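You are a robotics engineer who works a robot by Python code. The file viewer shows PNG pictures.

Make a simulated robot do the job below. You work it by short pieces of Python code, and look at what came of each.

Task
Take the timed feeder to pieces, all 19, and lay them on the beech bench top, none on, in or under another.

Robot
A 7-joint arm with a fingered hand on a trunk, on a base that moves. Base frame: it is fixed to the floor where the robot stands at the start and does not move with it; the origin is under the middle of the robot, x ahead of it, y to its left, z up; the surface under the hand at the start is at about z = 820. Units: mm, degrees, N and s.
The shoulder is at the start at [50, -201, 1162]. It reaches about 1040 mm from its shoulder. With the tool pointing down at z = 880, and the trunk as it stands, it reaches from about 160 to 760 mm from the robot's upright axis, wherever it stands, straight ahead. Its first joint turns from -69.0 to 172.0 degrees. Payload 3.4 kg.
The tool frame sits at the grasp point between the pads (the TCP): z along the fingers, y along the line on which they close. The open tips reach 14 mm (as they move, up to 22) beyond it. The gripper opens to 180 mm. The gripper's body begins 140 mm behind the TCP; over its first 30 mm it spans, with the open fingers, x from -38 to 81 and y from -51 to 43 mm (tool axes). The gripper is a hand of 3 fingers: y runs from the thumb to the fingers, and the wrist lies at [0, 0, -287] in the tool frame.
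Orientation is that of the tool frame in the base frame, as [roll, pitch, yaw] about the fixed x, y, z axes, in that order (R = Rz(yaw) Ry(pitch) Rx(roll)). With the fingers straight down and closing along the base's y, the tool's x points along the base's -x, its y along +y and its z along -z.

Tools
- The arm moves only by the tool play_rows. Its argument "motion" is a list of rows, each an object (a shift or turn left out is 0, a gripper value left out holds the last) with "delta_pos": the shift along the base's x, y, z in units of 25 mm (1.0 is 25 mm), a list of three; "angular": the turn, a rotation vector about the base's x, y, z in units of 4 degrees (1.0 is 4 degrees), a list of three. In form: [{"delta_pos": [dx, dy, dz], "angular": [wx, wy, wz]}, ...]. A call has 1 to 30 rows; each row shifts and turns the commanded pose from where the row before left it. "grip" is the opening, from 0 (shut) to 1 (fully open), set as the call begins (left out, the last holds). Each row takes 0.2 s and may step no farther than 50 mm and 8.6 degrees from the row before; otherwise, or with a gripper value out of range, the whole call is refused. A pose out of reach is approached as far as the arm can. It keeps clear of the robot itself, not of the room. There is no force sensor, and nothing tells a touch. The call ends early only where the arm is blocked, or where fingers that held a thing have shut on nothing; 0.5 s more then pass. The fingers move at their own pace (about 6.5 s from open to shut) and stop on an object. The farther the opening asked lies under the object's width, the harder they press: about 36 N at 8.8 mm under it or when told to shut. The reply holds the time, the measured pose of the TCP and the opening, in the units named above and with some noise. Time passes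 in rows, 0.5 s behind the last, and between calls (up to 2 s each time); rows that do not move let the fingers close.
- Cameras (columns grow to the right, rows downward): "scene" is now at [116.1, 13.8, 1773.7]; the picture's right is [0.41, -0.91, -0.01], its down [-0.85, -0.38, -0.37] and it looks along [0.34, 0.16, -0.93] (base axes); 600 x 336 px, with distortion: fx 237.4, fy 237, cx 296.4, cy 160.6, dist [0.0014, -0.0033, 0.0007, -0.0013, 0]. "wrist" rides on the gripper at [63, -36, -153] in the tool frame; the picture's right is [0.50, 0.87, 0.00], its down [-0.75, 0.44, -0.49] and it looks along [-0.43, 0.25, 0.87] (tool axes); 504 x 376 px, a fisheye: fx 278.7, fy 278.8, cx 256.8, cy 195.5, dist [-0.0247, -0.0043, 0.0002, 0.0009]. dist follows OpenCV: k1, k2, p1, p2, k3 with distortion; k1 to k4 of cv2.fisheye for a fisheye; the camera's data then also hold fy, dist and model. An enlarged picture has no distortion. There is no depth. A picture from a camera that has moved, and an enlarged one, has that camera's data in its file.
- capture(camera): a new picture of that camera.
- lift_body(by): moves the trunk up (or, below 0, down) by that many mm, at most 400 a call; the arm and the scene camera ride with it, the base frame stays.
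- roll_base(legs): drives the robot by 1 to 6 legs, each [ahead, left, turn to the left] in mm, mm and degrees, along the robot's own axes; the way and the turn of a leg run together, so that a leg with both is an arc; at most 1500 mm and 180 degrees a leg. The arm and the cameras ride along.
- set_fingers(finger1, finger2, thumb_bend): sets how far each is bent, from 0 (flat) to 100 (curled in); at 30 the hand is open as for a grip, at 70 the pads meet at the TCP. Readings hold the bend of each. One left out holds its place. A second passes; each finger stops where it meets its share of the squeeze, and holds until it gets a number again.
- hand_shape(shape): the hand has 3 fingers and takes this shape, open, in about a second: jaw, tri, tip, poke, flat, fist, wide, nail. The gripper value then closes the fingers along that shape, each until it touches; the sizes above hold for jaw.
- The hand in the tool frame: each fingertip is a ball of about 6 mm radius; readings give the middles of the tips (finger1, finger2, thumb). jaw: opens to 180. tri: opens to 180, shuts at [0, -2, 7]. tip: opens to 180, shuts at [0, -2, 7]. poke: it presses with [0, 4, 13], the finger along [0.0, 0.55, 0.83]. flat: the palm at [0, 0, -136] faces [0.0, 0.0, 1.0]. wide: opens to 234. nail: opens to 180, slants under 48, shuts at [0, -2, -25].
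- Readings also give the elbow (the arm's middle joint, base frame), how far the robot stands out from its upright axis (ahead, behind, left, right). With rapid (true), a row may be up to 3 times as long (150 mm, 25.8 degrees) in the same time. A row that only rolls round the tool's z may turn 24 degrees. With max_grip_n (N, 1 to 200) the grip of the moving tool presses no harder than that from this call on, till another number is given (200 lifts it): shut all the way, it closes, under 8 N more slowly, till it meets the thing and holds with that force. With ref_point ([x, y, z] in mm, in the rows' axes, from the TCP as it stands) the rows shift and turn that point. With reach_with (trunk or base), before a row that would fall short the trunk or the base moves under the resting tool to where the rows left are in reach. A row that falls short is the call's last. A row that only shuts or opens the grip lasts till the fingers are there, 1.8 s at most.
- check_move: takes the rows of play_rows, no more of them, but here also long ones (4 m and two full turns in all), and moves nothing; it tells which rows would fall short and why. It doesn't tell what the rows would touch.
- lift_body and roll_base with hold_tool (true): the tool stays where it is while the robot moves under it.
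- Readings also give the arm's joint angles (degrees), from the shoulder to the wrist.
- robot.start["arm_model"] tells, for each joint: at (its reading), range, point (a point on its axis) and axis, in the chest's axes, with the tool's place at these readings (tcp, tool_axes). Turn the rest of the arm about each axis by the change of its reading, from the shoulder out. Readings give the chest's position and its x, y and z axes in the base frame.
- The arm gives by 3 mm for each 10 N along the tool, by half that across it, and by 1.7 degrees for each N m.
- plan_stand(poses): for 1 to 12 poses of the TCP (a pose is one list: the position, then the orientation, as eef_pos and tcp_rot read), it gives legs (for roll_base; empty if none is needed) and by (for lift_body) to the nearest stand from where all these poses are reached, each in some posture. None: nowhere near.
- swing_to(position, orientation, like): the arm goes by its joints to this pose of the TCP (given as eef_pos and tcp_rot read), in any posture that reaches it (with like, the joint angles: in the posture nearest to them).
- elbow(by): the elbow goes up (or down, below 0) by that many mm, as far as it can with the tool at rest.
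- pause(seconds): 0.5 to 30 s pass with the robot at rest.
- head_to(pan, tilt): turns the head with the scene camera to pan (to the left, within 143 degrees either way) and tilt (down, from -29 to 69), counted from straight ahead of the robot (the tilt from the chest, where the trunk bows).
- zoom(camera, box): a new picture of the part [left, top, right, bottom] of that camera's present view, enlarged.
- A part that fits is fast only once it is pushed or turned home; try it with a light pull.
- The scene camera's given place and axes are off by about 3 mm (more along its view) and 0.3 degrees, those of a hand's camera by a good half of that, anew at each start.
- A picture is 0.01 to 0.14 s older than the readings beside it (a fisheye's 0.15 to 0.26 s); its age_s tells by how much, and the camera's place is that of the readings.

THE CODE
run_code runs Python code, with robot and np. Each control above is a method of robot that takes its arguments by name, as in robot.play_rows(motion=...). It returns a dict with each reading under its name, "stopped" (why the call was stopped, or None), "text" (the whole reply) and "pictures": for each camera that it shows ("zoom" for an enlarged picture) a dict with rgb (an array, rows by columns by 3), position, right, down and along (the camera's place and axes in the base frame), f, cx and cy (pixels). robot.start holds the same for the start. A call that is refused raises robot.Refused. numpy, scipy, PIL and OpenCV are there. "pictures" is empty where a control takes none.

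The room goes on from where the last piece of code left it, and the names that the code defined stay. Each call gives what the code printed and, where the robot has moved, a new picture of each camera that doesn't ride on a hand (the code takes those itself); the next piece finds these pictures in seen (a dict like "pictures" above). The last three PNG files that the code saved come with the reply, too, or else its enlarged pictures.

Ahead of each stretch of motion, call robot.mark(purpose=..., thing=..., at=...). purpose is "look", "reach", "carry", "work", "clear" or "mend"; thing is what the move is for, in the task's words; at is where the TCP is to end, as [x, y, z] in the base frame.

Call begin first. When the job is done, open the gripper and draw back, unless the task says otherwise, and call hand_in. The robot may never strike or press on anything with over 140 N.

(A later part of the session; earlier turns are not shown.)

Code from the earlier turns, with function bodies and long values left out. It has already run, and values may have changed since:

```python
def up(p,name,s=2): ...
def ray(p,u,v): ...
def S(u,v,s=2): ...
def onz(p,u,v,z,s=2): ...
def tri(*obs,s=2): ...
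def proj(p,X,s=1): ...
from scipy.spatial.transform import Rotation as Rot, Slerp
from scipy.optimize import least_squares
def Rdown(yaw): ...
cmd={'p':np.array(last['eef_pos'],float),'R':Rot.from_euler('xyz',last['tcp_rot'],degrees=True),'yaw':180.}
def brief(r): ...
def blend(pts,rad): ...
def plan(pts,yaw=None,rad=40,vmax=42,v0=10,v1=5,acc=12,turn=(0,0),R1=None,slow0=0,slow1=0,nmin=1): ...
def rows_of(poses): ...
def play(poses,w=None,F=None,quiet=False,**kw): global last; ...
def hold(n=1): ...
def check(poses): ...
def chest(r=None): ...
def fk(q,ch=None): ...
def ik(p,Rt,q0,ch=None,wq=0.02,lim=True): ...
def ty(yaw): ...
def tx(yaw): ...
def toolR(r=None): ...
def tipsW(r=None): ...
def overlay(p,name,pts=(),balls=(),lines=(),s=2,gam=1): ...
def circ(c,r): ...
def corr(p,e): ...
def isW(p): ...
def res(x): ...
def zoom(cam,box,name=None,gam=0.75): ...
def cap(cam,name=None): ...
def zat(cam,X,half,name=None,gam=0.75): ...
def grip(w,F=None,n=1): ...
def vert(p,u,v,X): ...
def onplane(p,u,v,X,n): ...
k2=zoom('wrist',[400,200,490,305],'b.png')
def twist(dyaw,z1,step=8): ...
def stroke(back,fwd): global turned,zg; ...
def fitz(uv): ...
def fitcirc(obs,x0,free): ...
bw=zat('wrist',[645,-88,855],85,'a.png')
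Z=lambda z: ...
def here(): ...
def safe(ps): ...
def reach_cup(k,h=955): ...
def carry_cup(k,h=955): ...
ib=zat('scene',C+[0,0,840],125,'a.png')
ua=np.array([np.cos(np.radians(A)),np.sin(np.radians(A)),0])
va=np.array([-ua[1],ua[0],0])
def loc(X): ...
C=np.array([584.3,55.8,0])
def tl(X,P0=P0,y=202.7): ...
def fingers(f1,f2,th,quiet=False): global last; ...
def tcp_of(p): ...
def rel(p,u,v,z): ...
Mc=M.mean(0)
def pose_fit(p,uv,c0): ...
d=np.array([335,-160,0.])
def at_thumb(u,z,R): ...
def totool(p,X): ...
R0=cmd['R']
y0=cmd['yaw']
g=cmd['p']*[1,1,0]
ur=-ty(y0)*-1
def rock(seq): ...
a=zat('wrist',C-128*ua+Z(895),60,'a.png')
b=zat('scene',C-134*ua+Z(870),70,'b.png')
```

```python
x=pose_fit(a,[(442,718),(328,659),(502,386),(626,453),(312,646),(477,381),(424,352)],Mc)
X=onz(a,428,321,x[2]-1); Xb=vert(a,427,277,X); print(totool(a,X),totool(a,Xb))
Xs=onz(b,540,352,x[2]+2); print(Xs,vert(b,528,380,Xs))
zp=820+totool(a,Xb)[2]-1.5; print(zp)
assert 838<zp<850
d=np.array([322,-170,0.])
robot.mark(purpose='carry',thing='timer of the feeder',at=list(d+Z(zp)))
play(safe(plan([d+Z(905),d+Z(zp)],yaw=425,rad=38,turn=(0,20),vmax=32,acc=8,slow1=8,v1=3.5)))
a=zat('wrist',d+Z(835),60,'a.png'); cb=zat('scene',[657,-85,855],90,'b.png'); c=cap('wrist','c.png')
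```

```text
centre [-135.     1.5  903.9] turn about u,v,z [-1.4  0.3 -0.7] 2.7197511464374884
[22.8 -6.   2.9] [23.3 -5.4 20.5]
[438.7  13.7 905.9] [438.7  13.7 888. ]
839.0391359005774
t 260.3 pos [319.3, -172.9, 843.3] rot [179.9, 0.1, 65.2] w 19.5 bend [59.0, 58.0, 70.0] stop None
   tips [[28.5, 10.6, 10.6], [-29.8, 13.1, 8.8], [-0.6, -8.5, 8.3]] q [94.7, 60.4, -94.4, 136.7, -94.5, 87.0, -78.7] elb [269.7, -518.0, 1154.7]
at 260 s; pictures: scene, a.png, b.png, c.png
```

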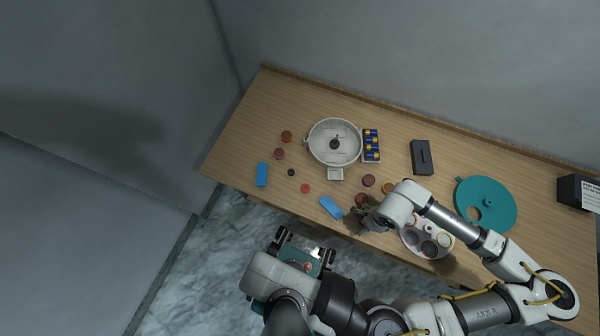

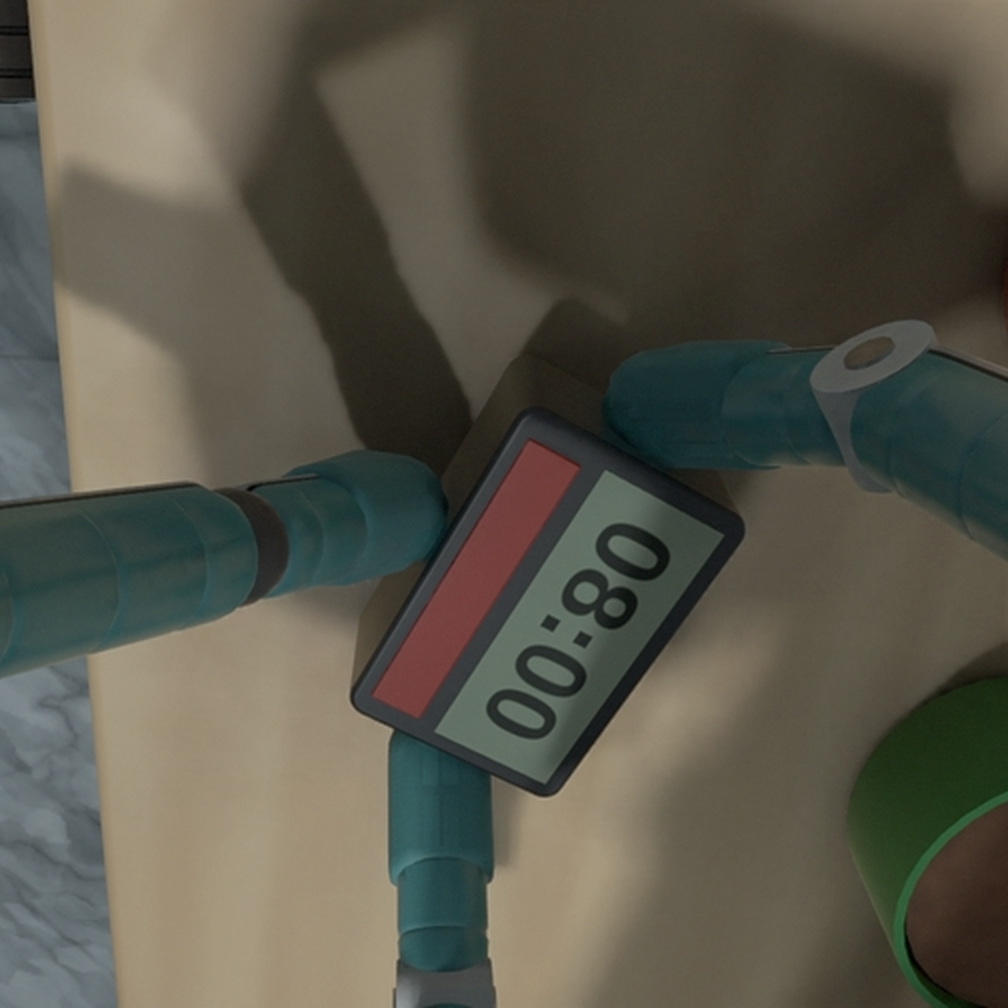

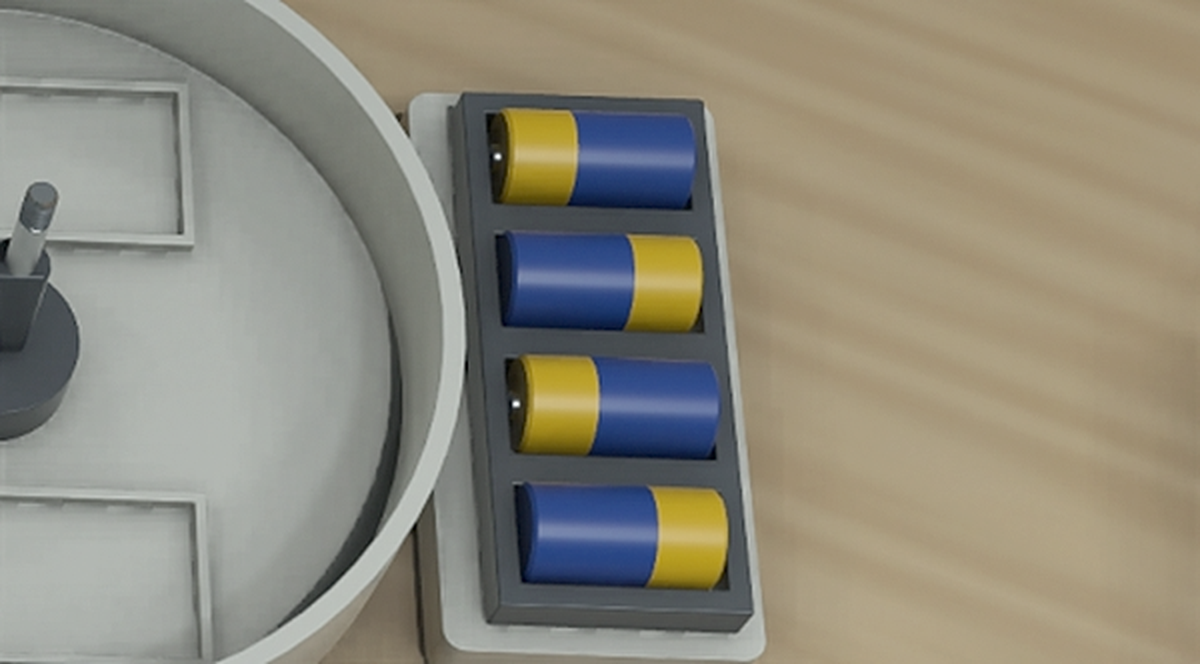

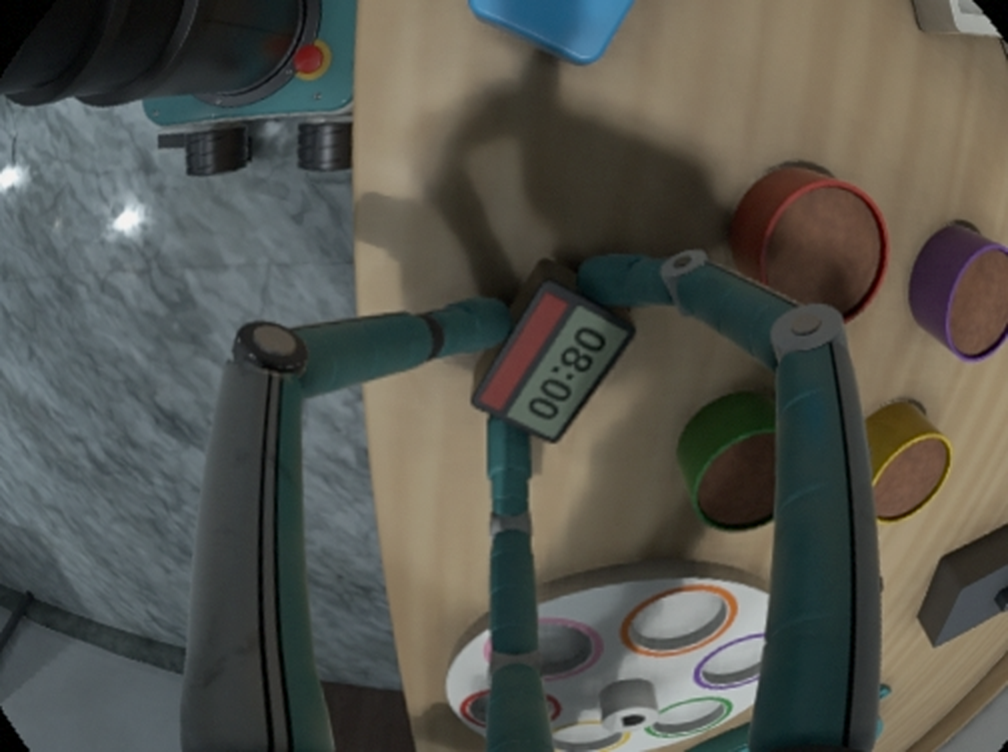

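```python
# cell geometry from the earlier hand camera views (housing at its first place)
ob=[(k2,*uv) for uv in [(465,430),(450,475),(415,508),(370,519),(455,397)]]+[(bw,852,383),(bw,790,388),(bw,915,389)]
def f(x):
    r=[]
    for p,u,v in ob[:5]:
        l=loc(onplane(p,u,v,C+x[0]*va,va)); r.append(np.hypot(l[0]-x[1],l[2]-x[2])-13)
    r.append(loc(onz(bw,852,383,x[2]+13))[1]-x[0]); return r
s=least_squares(f,[-160,-54,852]); print(s.x,s.fun.round(2))
for n,uv,z in [('c1 outer',(855,255),863),('c1 inner',(846,586),863),('c2 outer',(650,243),863),('c2 inner',(658,578),863),('nub',(660,589),855),('pocket out',(930,253),849),('pocket in',(914,594),849),('holder out',(800,210),849),('holder in',(800,625),849),('wall',(570,676),866)]: print(n,loc(onz(bw,*uv,z)))
old=np.array([onz(ib,*uv,852) for uv in [(926,146),(1099,149),(1136,513),(955,508)]]); new=np.array([onz(cb,*uv,852) for uv in [(462,93),(702,100),(753,615),(499,607)]])
print([loc(v) for v in old],[loc(v) for v in new])
def ang(P): e=P[0]+P[1]-P[2]-P[3]; return np.degrees(np.arctan2(e[1],e[0]))
print(ang(old),ang(new),old.mean(0),new.mean(0),loc(old.mean(0)))
```

```text
[-161.4  -54.6  848.3] [ 0.1 -0.3  0.1  0.2  0.2  0. ]
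c1 outer [ -53.5 -178.7  863. ]
c1 inner [ -54.2 -129.6  863. ]
c2 outer [ -18.9 -180.3  863. ]
c2 inner [ -18.2 -131.   863. ]
nub [ -17.9 -129.   855. ]
pocket out [ -68.  -181.7  849. ]
pocket in [ -69.2 -128.   849. ]
holder out [ -44.6 -187.6  849. ]
holder in [ -46.1 -122.4  849. ]
wall [  -0.5 -114.2  866. ]
[array([  73.9, -124. ,  852. ]), array([  73.9, -189.1,  852. ]), array([ -74.3, -187.3,  852. ]), array([ -73.7, -122.9,  852. ])] [array([  84. , -129.1,  852. ]), array([  83.2, -192.7,  852. ]), array([ -65. , -190.3,  852. ]), array([ -64.2, -126.5,  852. ])]
22.333319567668557 21.94967942790963 [644.9 -87.8 852. ] [655.2 -87.6 852. ] [  -0.  -155.8  852. ]
at 260 s; pictures: none, as the robot has not moved
```

```python
H=np.array([655.0,-87.2,0]); AH=22.3
def frame(A): u=np.array([np.cos(np.radians(A)),np.sin(np.radians(A)),0]); return u,np.array([-u[1],u[0],0])
uh,vh=frame(AH)
robot.mark(purpose='clear',thing='timer of the feeder',at=list(here()+Z(875)))
play([(cmd['p']+Z(1.5),cmd['R'],cmd['yaw'])],quiet=True)
fingers(54.5,54.5,45.5)
g=H-54*uh-26*vh
robot.mark(purpose='reach',thing='first battery of the feeder',at=list(g+Z(863)))
play(safe(plan([here()+Z(920),g+Z(920),g+Z(888)],yaw=360+AH,rad=[50,30],turn=(30,10),slow0=10,v1=8,vmax=46)))
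fingers(66,66,45.5)
a=zat('wrist',g+26*vh+Z(855),60); b=zat('scene',[400,-160,830],110,'b.png')
T=tipsW()
overlay(a,'a.png',lines=[circ([t[0],t[1],857],6.2) for t in T],gam=.7)
```

```text
t 262.0 pos [319.9, -172.3, 841.6] rot [-179.7, 0.1, 65.1] w 76.4 bend [54.0, 54.0, 45.0] stop None
   tips [[37.4, 20.9, 6.4], [-37.5, 21.4, 8.3], [-0.2, -62.4, 7.2]] q [94.5, 60.3, -94.5, 136.6, -94.6, 86.8, -78.7] elb [271.0, -518.3, 1153.5]
t 264.9 pos [612.7, -133.9, 888.3] rot [-179.9, 0.0, 22.3] w 76.6 bend [54.0, 54.0, 45.0] stop None
   tips [[37.4, 20.9, 6.4], [-37.5, 21.4, 8.3], [-0.3, -63.0, 6.9]] q [99.1, 36.3, -92.4, 80.9, -87.7, 89.9, -67.7] elb [380.2, -403.3, 1178.3]
t 265.8 pos [612.5, -133.8, 888.2] rot [-179.8, -0.1, 22.4] w 56.5 bend [66.0, 66.0, 45.0] stop None
   tips [[14.2, 8.1, 6.8], [-13.6, 8.5, 7.1], [-0.3, -63.0, 6.9]] q [99.1, 36.4, -92.4, 81.0, -87.7, 89.8, -67.8] elb [379.8, -401.1, 1176.7]
at 266 s; pictures: scene, b.png, a.png
```

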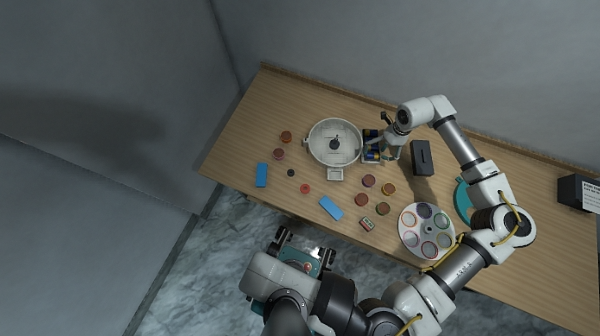

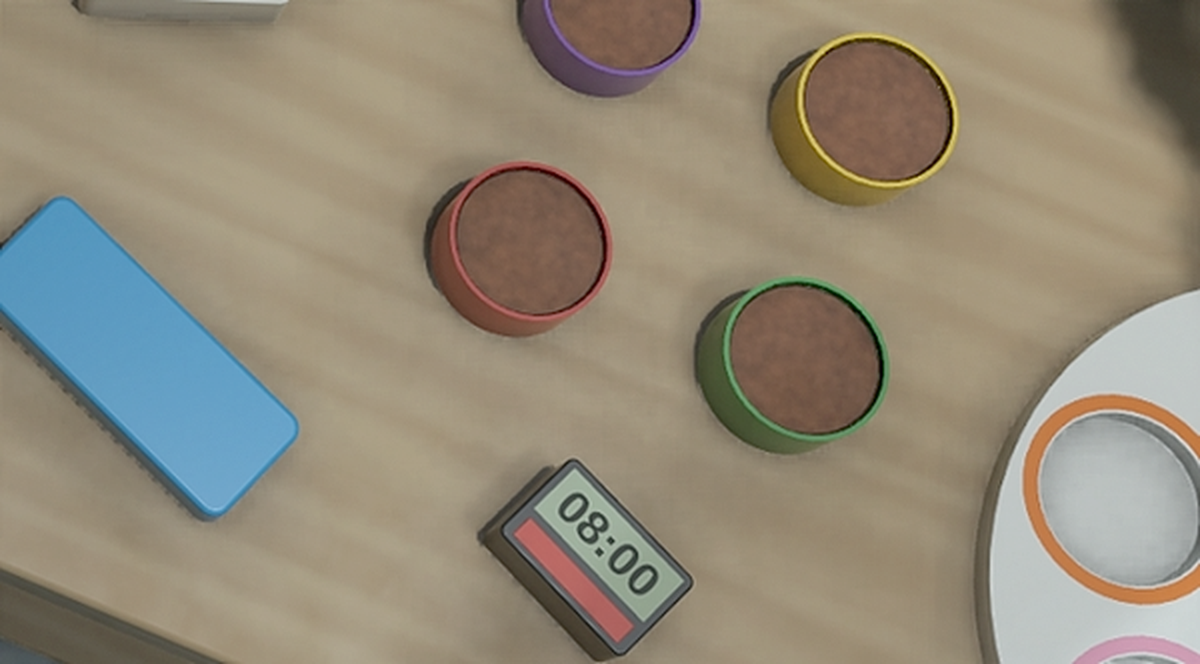

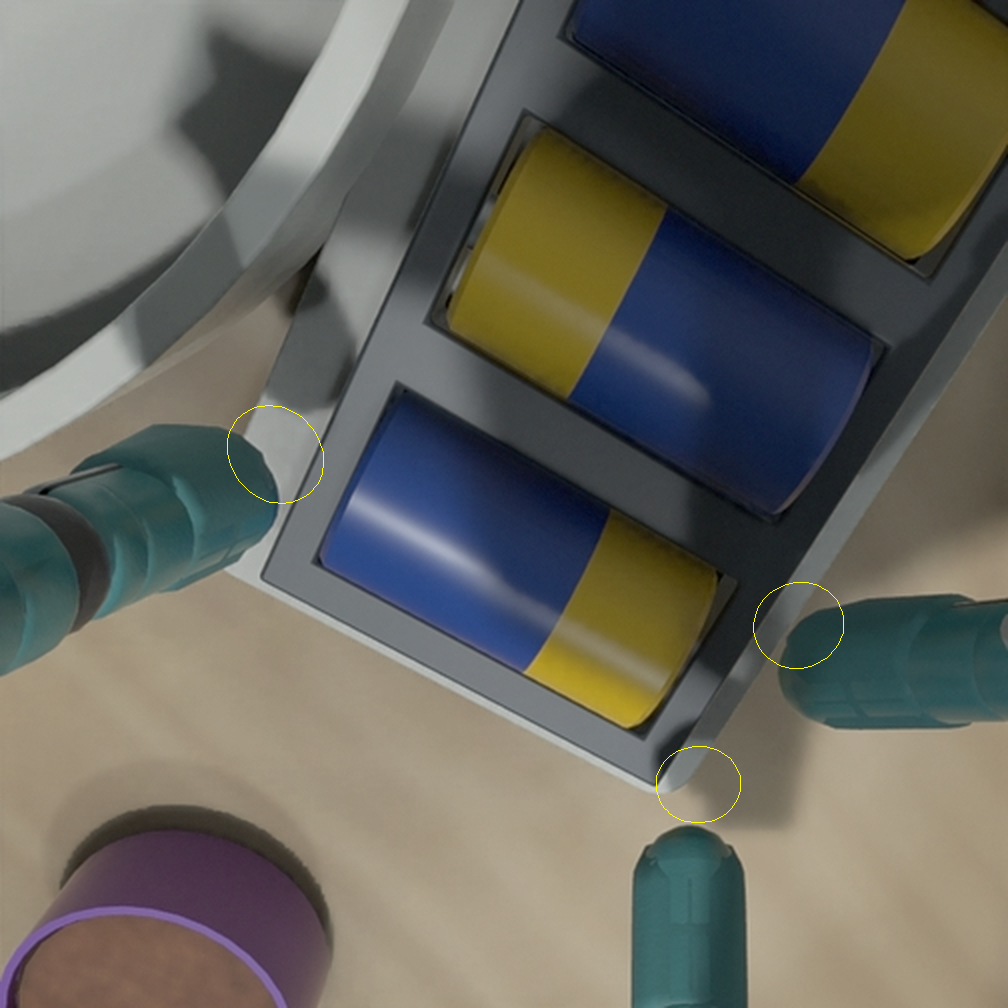

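```python
def tpt(p,u,v,zt):
    o,dd=ray(p,*S(u,v)); o1=totool(p,o); d1=totool(p,o+dd)-o1; return o1+d1*(zt-o1[2])/d1[2]
P=np.array([tpt(a,*uv,39.5) for uv in [(311,563),(397,380),(739,579),(647,741),(424,323),(524,107),(889,346),(777,524),(557,36),(932,283),(260,579)]]); print(P)
print('c1 ends',tpt(a,322,560,38),tpt(a,404,393,38),tpt(a,634,728,38),tpt(a,717,573,38),'top',tpt(a,350,490,27),tpt(a,686,668,27))
print('wall',[tpt(a,*uv,22.5) for uv in [(410,0),(320,170),(225,290)]])
print('tips',tpt(a,215,492,7),tpt(a,833,668,7),tpt(a,688,875,7))
```

```text
[[-16.  -54.1  39.5]
 [ 12.7 -53.9  39.5]
 [ 12.3  -0.7  39.5]
 [-16.    0.4  39.5]
 [ 20.9 -53.8  39.5]
 [ 49.3 -53.8  39.5]
 [ 48.8  -0.   39.5]
 [ 21.6  -0.2  39.5]
 [ 57.8 -53.7  39.5]
 [ 57.8   0.4  39.5]
 [-21.8 -59.5  39.5]]
c1 ends [-14.2 -52.8  38. ] [ 12.  -52.3  38. ] [-14.6  -2.6  38. ] [11.9 -4.1 38. ] top [  0.4 -52.5  27. ] [ 1.1 -2.9 27. ]
wall [array([ 53.2, -67.6,  22.5]), array([ 33.3, -69.5,  22.5]), array([ 16. , -74.2,  22.5])]
tips [ -0.9 -64.3   7. ] [16.7  8.6  7. ] [-17.1   8.    7. ]
at 266 s; pictures: none, as the robot has not moved
```

```python
g=g-1.3*uh+1.5*vh
play(plan([g+Z(876),g+Z(863.5)],rad=6,v1=4,vmax=12),F=16)
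fingers(69.5,69.5,47)
a0=zat('wrist',g+26*vh+Z(855),50,'c.png')
last=robot.set_fingers(thumb_bend=53); brief(last)
a=zat('wrist',g+26*vh+Z(855),50,'a.png'); b=zat('scene',g+26*vh+Z(855),50,'b.png')
```

```text
t 267.1 pos [611.7, -132.8, 867.9] rot [179.9, -0.3, 22.3] w 56.1 bend [66.0, 66.0, 45.0] stop None
   tips [[12.6, 6.3, 6.8], [-12.9, 8.2, 7.2], [-0.3, -63.0, 6.9]] q [97.4, 36.3, -92.8, 81.3, -88.9, 88.1, -67.5] elb [380.7, -406.0, 1169.8]
t 268.2 pos [610.6, -133.8, 867.7] rot [-179.9, -0.2, 22.4] w 47.5 bend [70.0, 70.0, 47.0] stop None
   tips [[6.6, 4.8, 6.6], [-5.6, 2.9, 7.2], [0.5, -59.6, 6.8]] q [97.4, 36.3, -92.9, 81.2, -88.8, 88.2, -67.5] elb [380.7, -406.0, 1169.8]
t 269.0 pos [610.0, -131.3, 867.3] rot [-179.8, -0.2, 22.5] w 42.6 bend [68.0, 70.0, 50.0] stop None
   tips [[8.1, 5.6, 7.0], [-4.3, 5.5, 6.9], [0.3, -51.3, 7.5]] q [97.4, 36.3, -92.8, 81.3, -88.7, 88.2, -67.5] elb [380.7, -406.0, 1169.8]
at 269 s; pictures: scene, c.png, a.png, b.png
```

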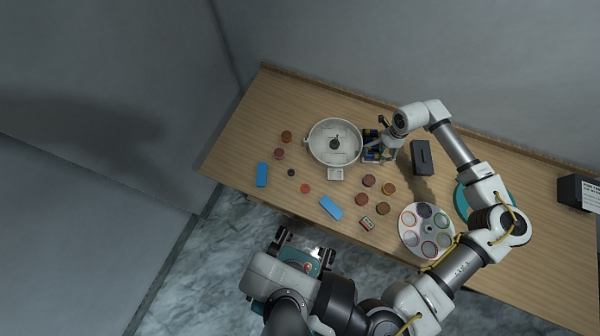

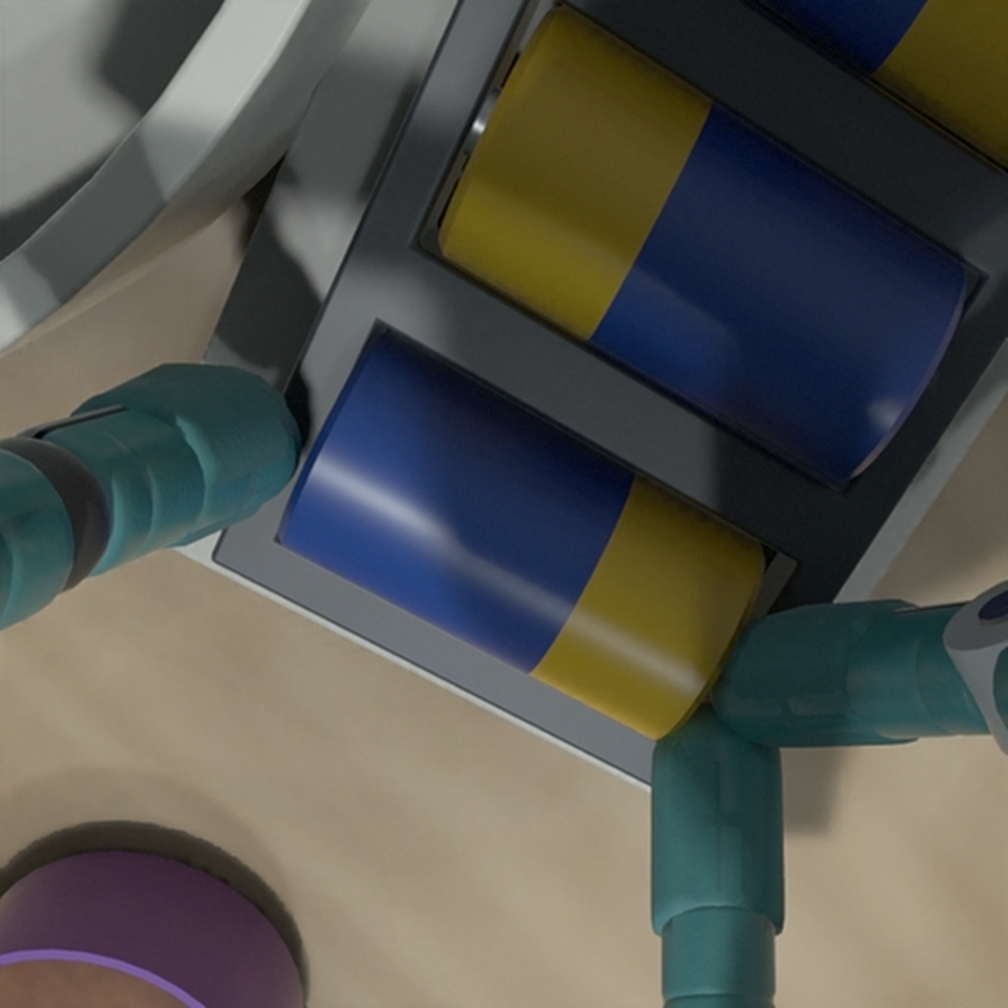

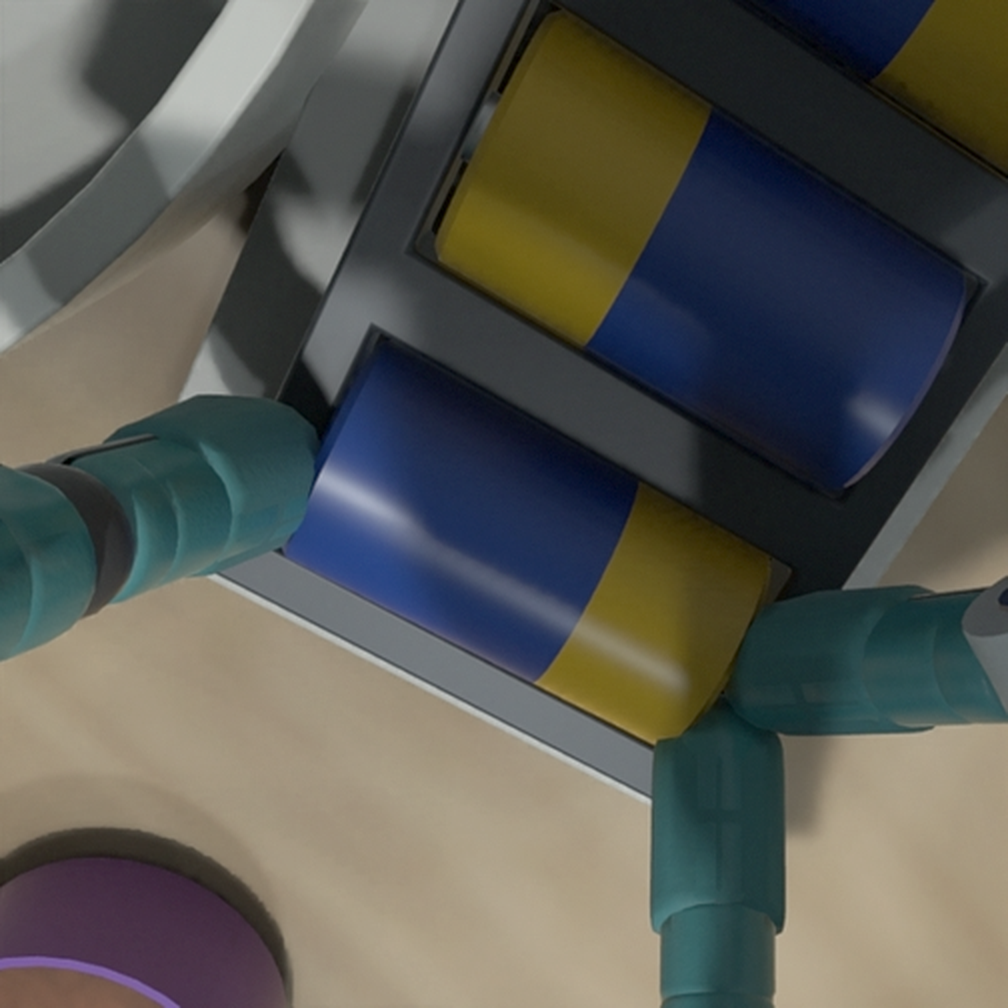

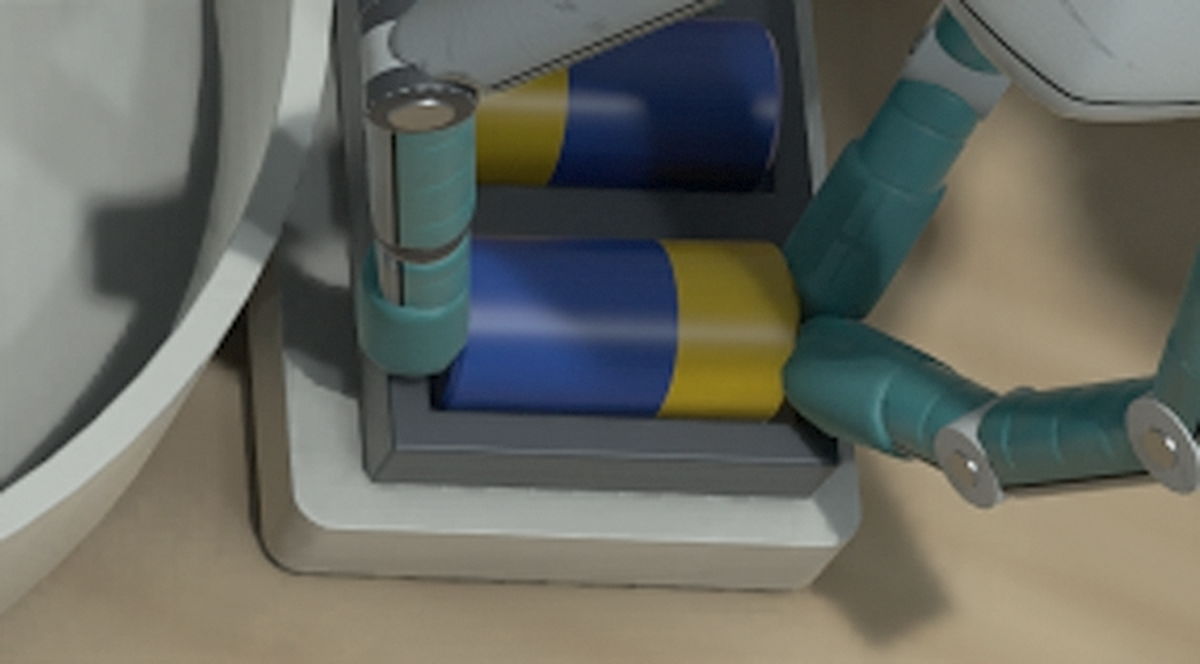

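```python
d=H-95*uh-131*vh
robot.mark(purpose='carry',thing='first battery of the feeder',at=list(d+Z(849)))
play(plan([g+Z(880)],vmax=5,v0=4,v1=5))
a=zat('wrist',g+26*vh+Z(865),50,'a.png'); b=zat('scene',g+26*vh+Z(855),50,'b.png')
```

```text
t 270.3 pos [611.1, -132.1, 879.5] rot [-179.8, -0.2, 22.4] w 42.8 bend [66.0, 70.0, 51.0] stop None
   tips [[12.8, 7.5, 9.9], [-2.7, 7.4, 8.6], [0.3, -49.2, 7.9]] q [98.2, 36.5, -92.3, 81.5, -88.2, 89.2, -67.4] elb [376.4, -404.6, 1172.8]
at 270 s; pictures: scene, a.png, b.png
```

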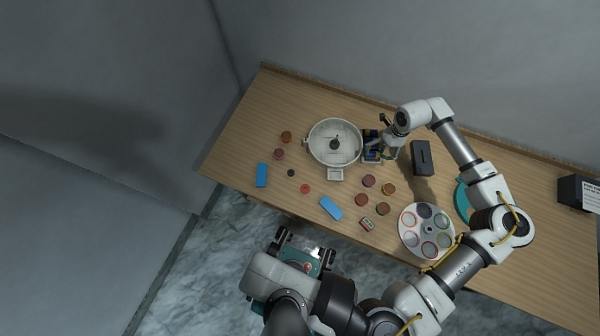

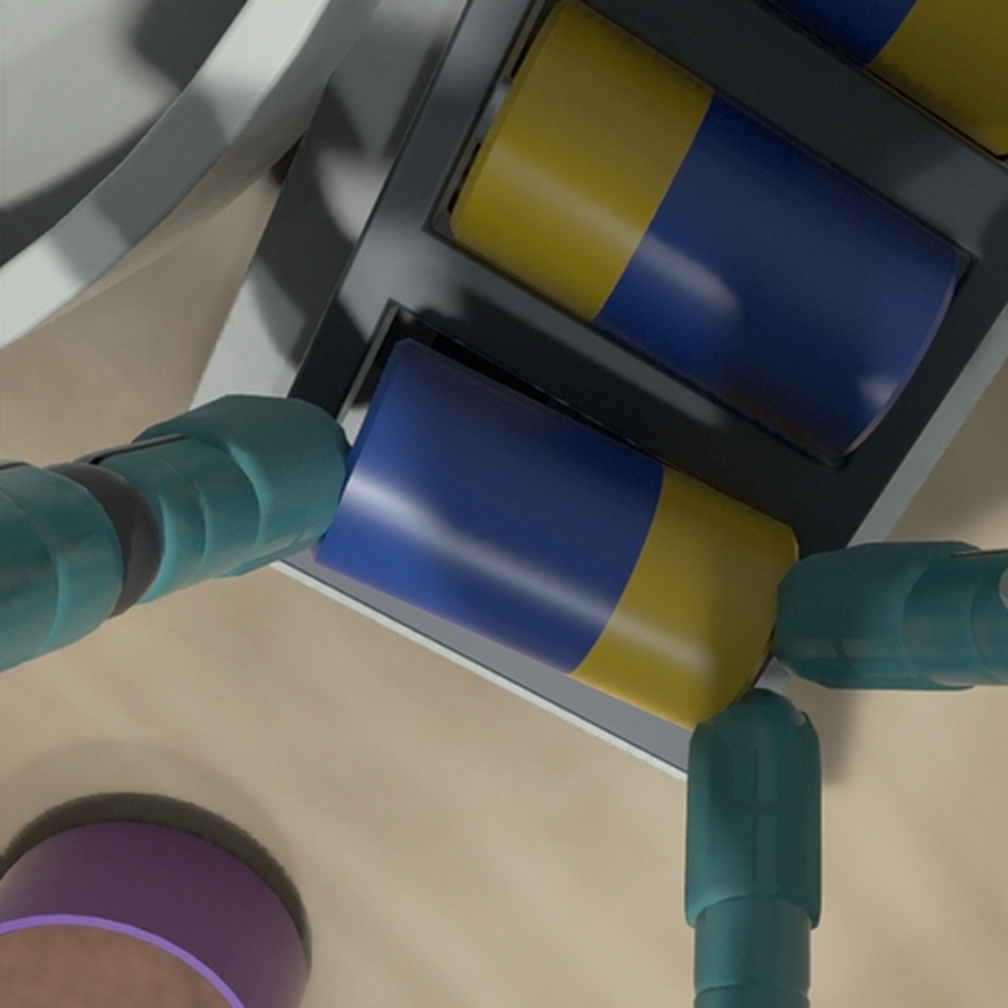

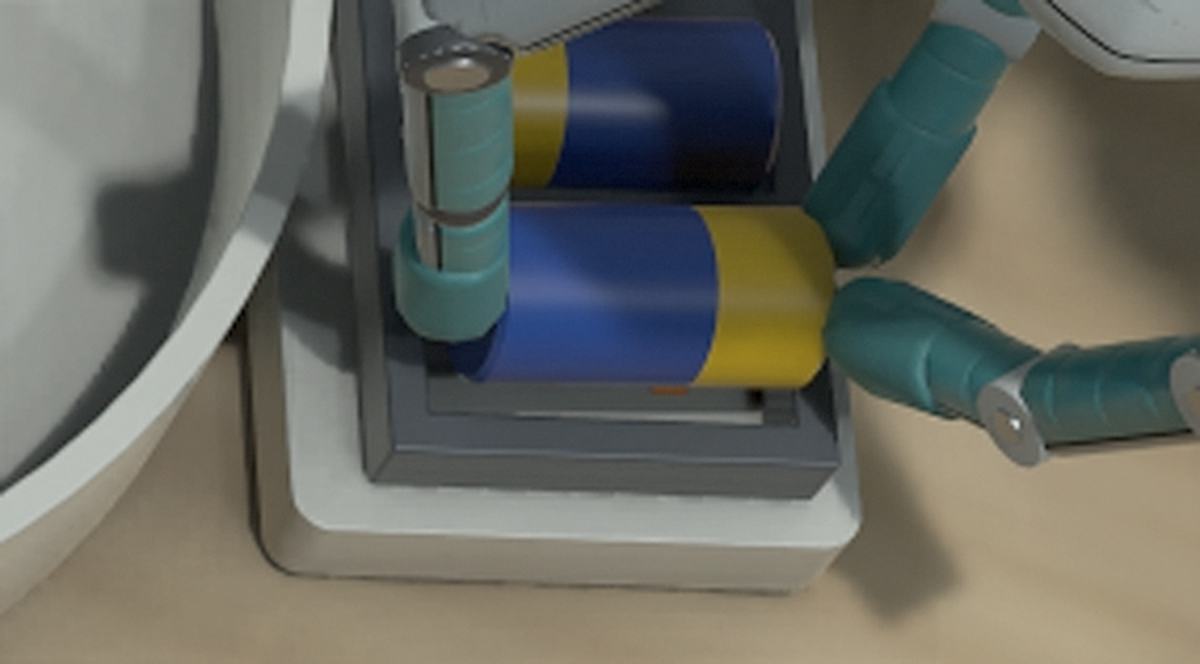

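```python
play(safe(plan([g+Z(905),d+Z(900),d+Z(849)],rad=[18,35],vmax=24,acc=7,v0=8,slow1=7,v1=3)))
a=zat('wrist',d+26*vh+Z(838),50,'a.png'); b=zat('scene',d+60*vh+Z(838),70,'b.png')
```

```text
t 273.0 pos [615.6, -246.4, 850.0] rot [-179.9, -0.2, 22.4] w 42.9 bend [66.0, 70.0, 51.0] stop None
   tips [[12.8, 7.5, 9.9], [-2.7, 8.2, 7.8], [-0.4, -49.4, 7.7]] q [96.2, 47.8, -93.5, 81.2, -89.6, 86.7, -79.1] elb [332.8, -465.2, 1158.8]
at 273 s; pictures: scene, a.png, b.png
```

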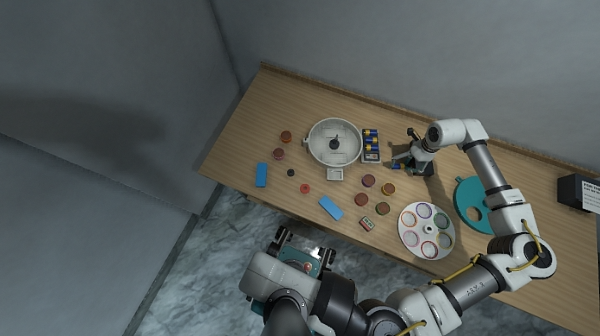

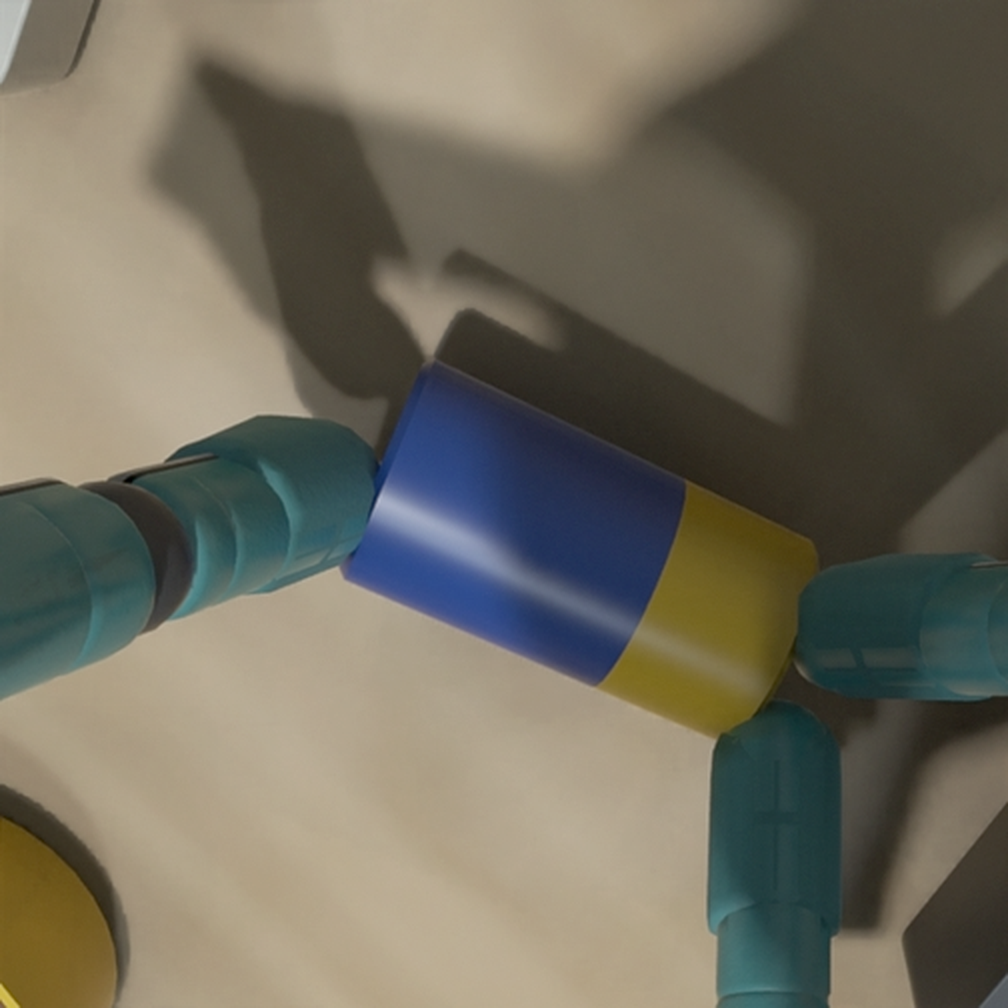

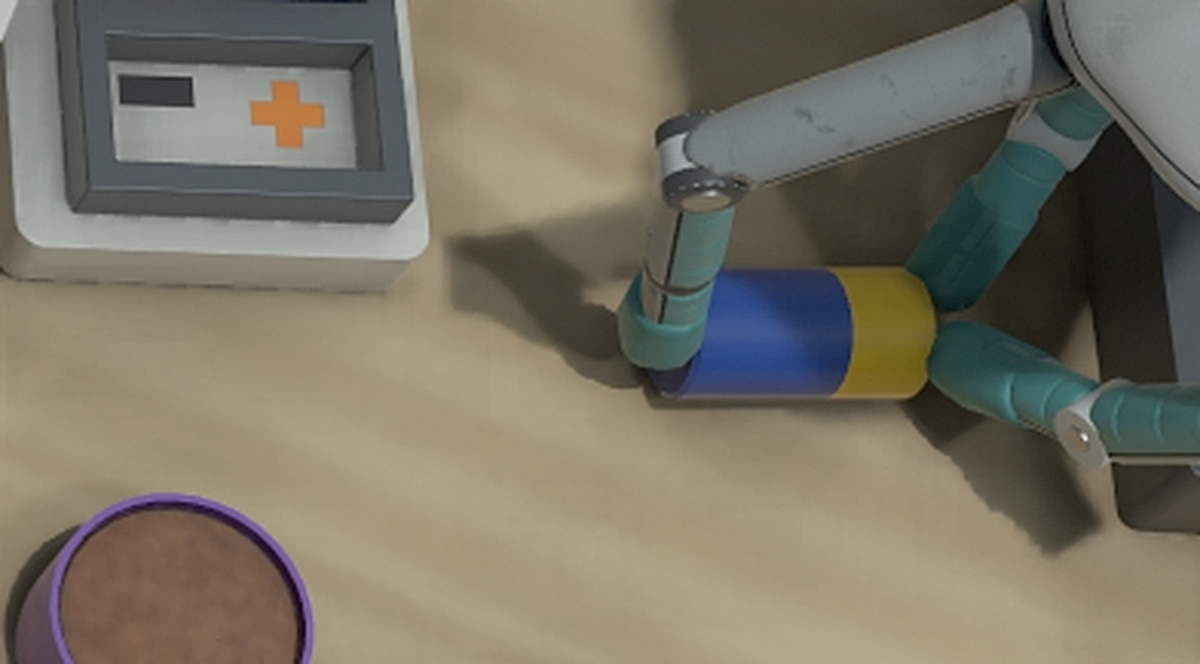

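```python
robot.mark(purpose='clear',thing='first battery of the feeder',at=list(d+Z(880)))
fingers(64,64,46)
a=zat('wrist',d+26*vh+Z(838),50,'c.png')
g=g+109.5*uh-1.8*vh
robot.mark(purpose='reach',thing='fourth battery of the feeder',at=list(g+Z(866)))
play(safe(plan([here()+Z(910),g+Z(910),g+Z(888)],rad=[40,20],slow0=10,v1=8,vmax=40)))
a=zat('wrist',g+26*vh+Z(855),60); b=zat('scene',d+70*vh+60*uh+Z(838),110,'b.png')
T=tipsW()
overlay(a,'a.png',lines=[circ([t[0],t[1],858],6.2) for t in T],gam=.7)
```

```text
t 274.1 pos [615.0, -246.2, 848.8] rot [-179.8, -0.2, 22.4] w 57.3 bend [64.0, 64.0, 46.0] stop None
   tips [[17.0, 9.8, 8.2], [-17.8, 10.9, 6.6], [-0.6, -59.6, 7.0]] q [96.1, 47.8, -93.5, 81.2, -89.6, 86.6, -79.1] elb [334.6, -461.8, 1160.7]
t 276.5 pos [712.7, -93.3, 887.7] rot [-179.8, -0.1, 22.4] w 57.4 bend [64.0, 64.0, 46.0] stop None
   tips [[17.0, 9.8, 8.2], [-16.7, 9.8, 6.6], [-0.6, -59.6, 7.0]] q [98.5, 20.3, -92.6, 51.9, -87.2, 90.0, -80.9] elb [422.8, -305.4, 1176.0]
at 277 s; pictures: scene, c.png, b.png, a.png
```

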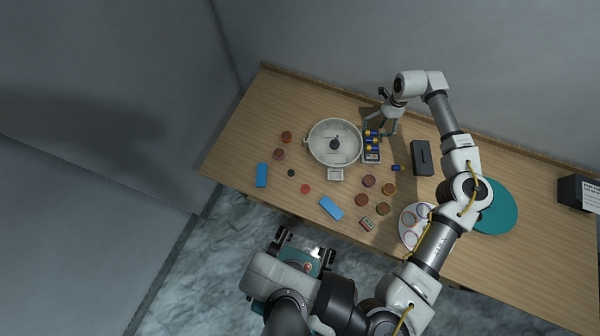

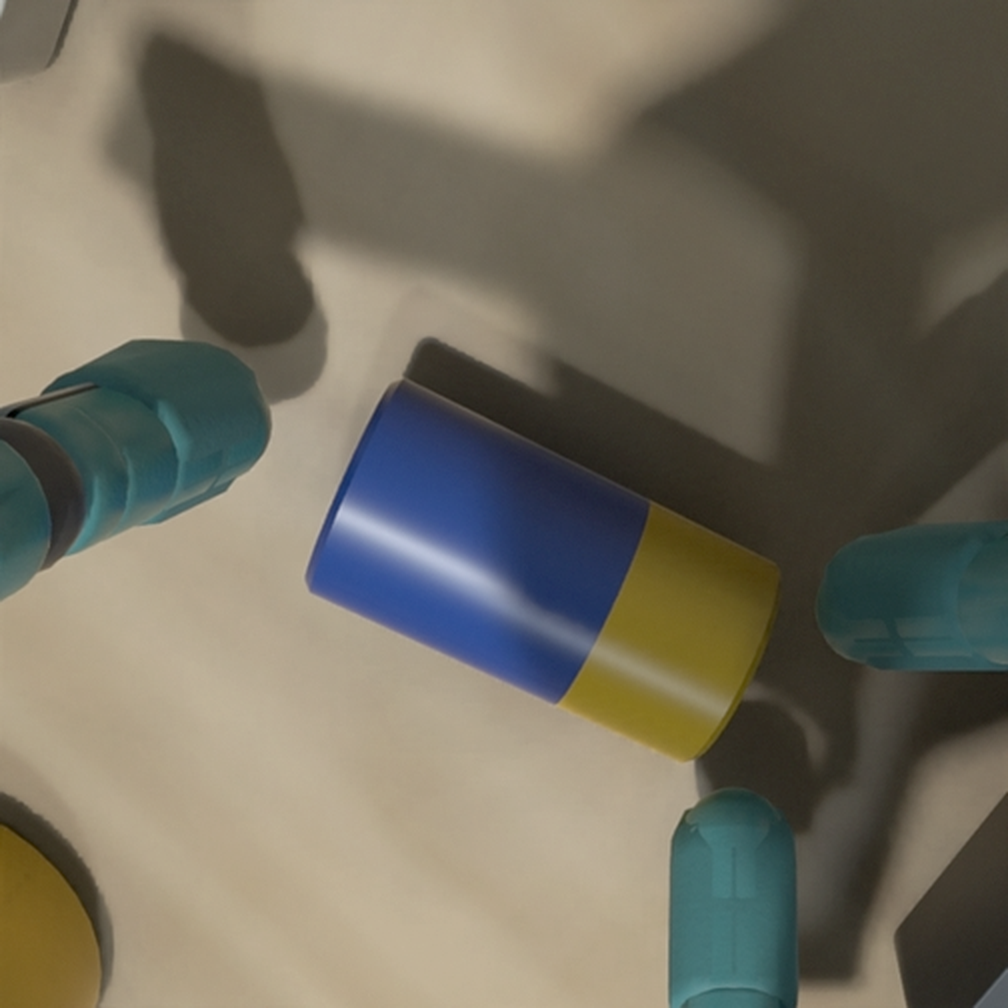

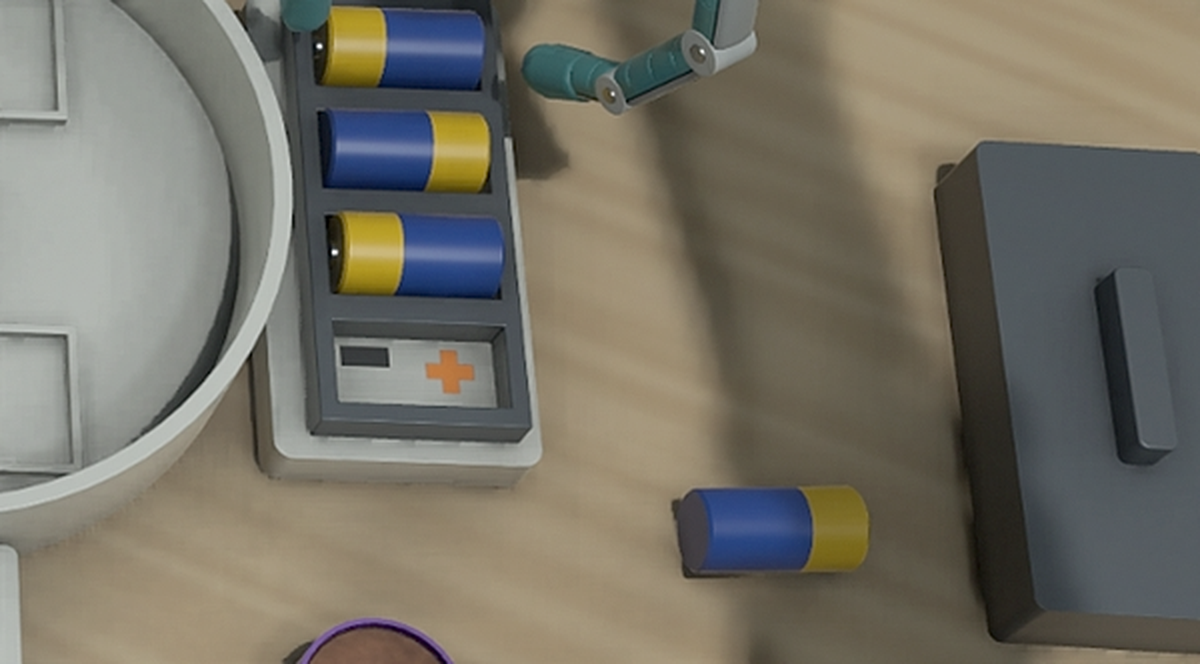

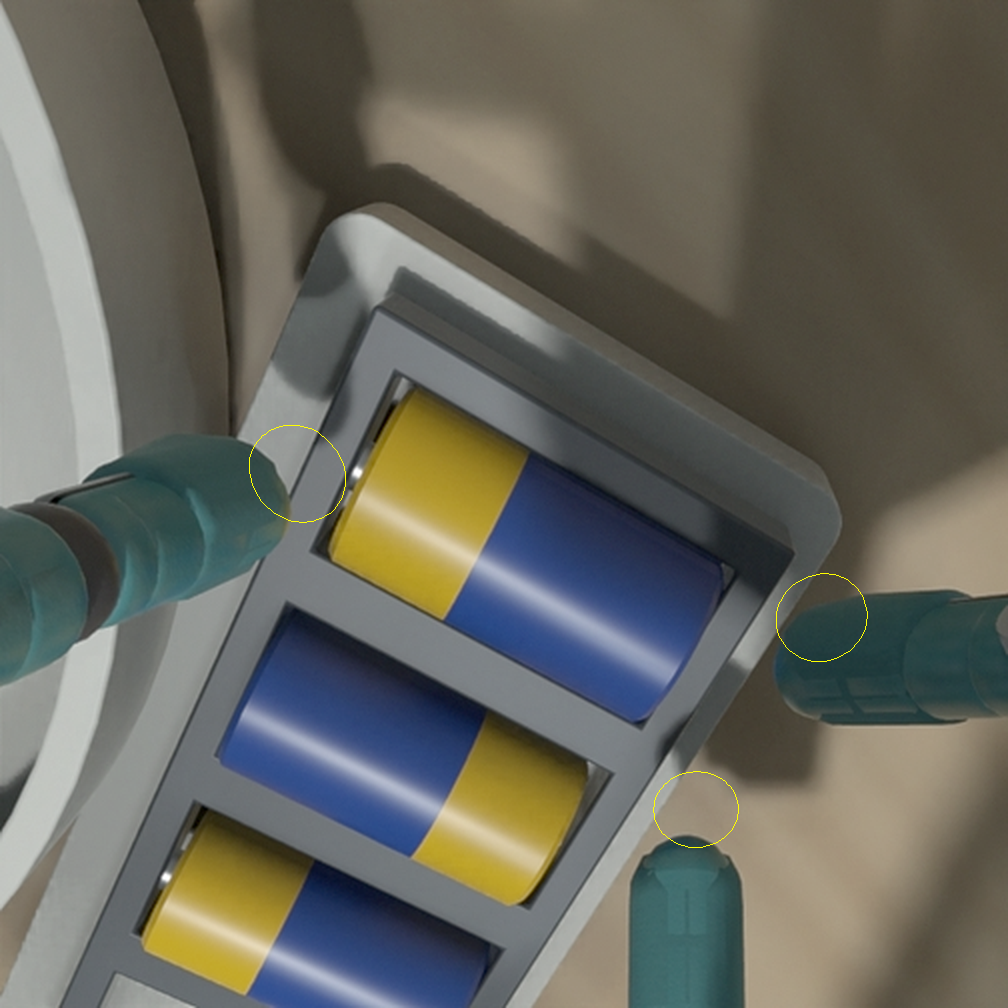

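```python
P=np.array([tpt(a,*uv,38.5) for uv in [(309,550),(394,370),(739,571),(642,730),(216,756),(287,602),(614,772),(531,910),(134,932),(194,800),(505,948)]]); print(P)
c4=P[:4].mean(0); print(c4)
print('ends',tpt(a,329,556,37),tpt(a,413,389,37),tpt(a,640,721,37),tpt(a,722,564,37))
g4=g.copy()
g=g+c4[0]*uh-(c4[1]+26.8)*vh
play(plan([g+Z(877),g+Z(865)],rad=6,v1=4,vmax=12),F=12)
fingers(69.8,69.8,47.5)
last=robot.set_fingers(thumb_bend=52); brief(last)
a0=zat('wrist',g+26*vh+Z(855),50,'c.png')
d=H+55*uh-131*vh
robot.mark(purpose='carry',thing='fourth battery of the feeder',at=list(d+Z(848.5)))
play(plan([g+Z(882)],vmax=6,v0=4,v1=6))
a=zat('wrist',g+26*vh+Z(865),50,'a.png'); b=zat('scene',g+26*vh+Z(855),50,'b.png')
```

```text
[[-13.5 -54.4  38.5]
 [ 14.3 -54.1  38.5]
 [ 14.   -1.   38.5]
 [-13.9  -0.8  38.5]
 [-49.8 -54.2  38.5]
 [-22.1 -54.2  38.5]
 [-22.   -1.1  38.5]
 [-50.   -0.8  38.5]
 [-86.  -54.4  38.5]
 [-58.5 -54.5  38.5]
 [-58.6  -1.1  38.5]]
[  0.2 -27.6  38.5]
ends [-12.4 -51.6  37. ] [ 13.7 -50.9  37. ] [-12.2  -2.1  37. ] [14.  -3.8 37. ]
t 277.4 pos [713.7, -91.6, 868.2] rot [-179.9, -0.3, 22.4] w 57.4 bend [64.0, 64.0, 46.0] stop None
   tips [[16.8, 10.9, 6.8], [-16.7, 9.8, 6.6], [-0.6, -59.6, 7.0]] q [96.9, 20.2, -92.9, 51.8, -87.9, 88.2, -80.8] elb [421.5, -305.4, 1167.3]
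t 278.5 pos [713.4, -92.7, 868.4] rot [179.8, -0.5, 22.4] w 53.3 bend [65.0, 66.0, 47.0] stop None
   tips [[14.9, 8.6, 7.9], [-11.8, 9.2, 8.4], [0.5, -58.6, 6.9]] q [97.0, 20.3, -93.0, 51.9, -88.1, 88.0, -80.7] elb [425.2, -303.7, 1166.8]
t 279.4 pos [713.7, -90.4, 868.8] rot [179.9, -0.5, 22.4] w 48.3 bend [65.0, 65.0, 50.0] stop None
   tips [[15.1, 10.0, 8.5], [-13.1, 11.2, 10.3], [-0.5, -50.5, 6.8]] q [96.9, 20.1, -92.9, 51.8, -88.0, 88.1, -80.8] elb [420.6, -303.1, 1167.4]
t 280.7 pos [711.7, -89.3, 881.6] rot [-179.7, 0.0, 22.6] w 40.7 bend [65.0, 67.0, 53.0] stop None
   tips [[15.3, 8.4, 9.5], [-10.5, 3.2, 9.6], [0.5, -45.9, 7.9]] q [97.9, 20.1, -92.5, 51.7, -87.4, 89.5, -81.0] elb [424.9, -303.2, 1171.8]
at 281 s; pictures: scene, c.png, a.png, b.png
```

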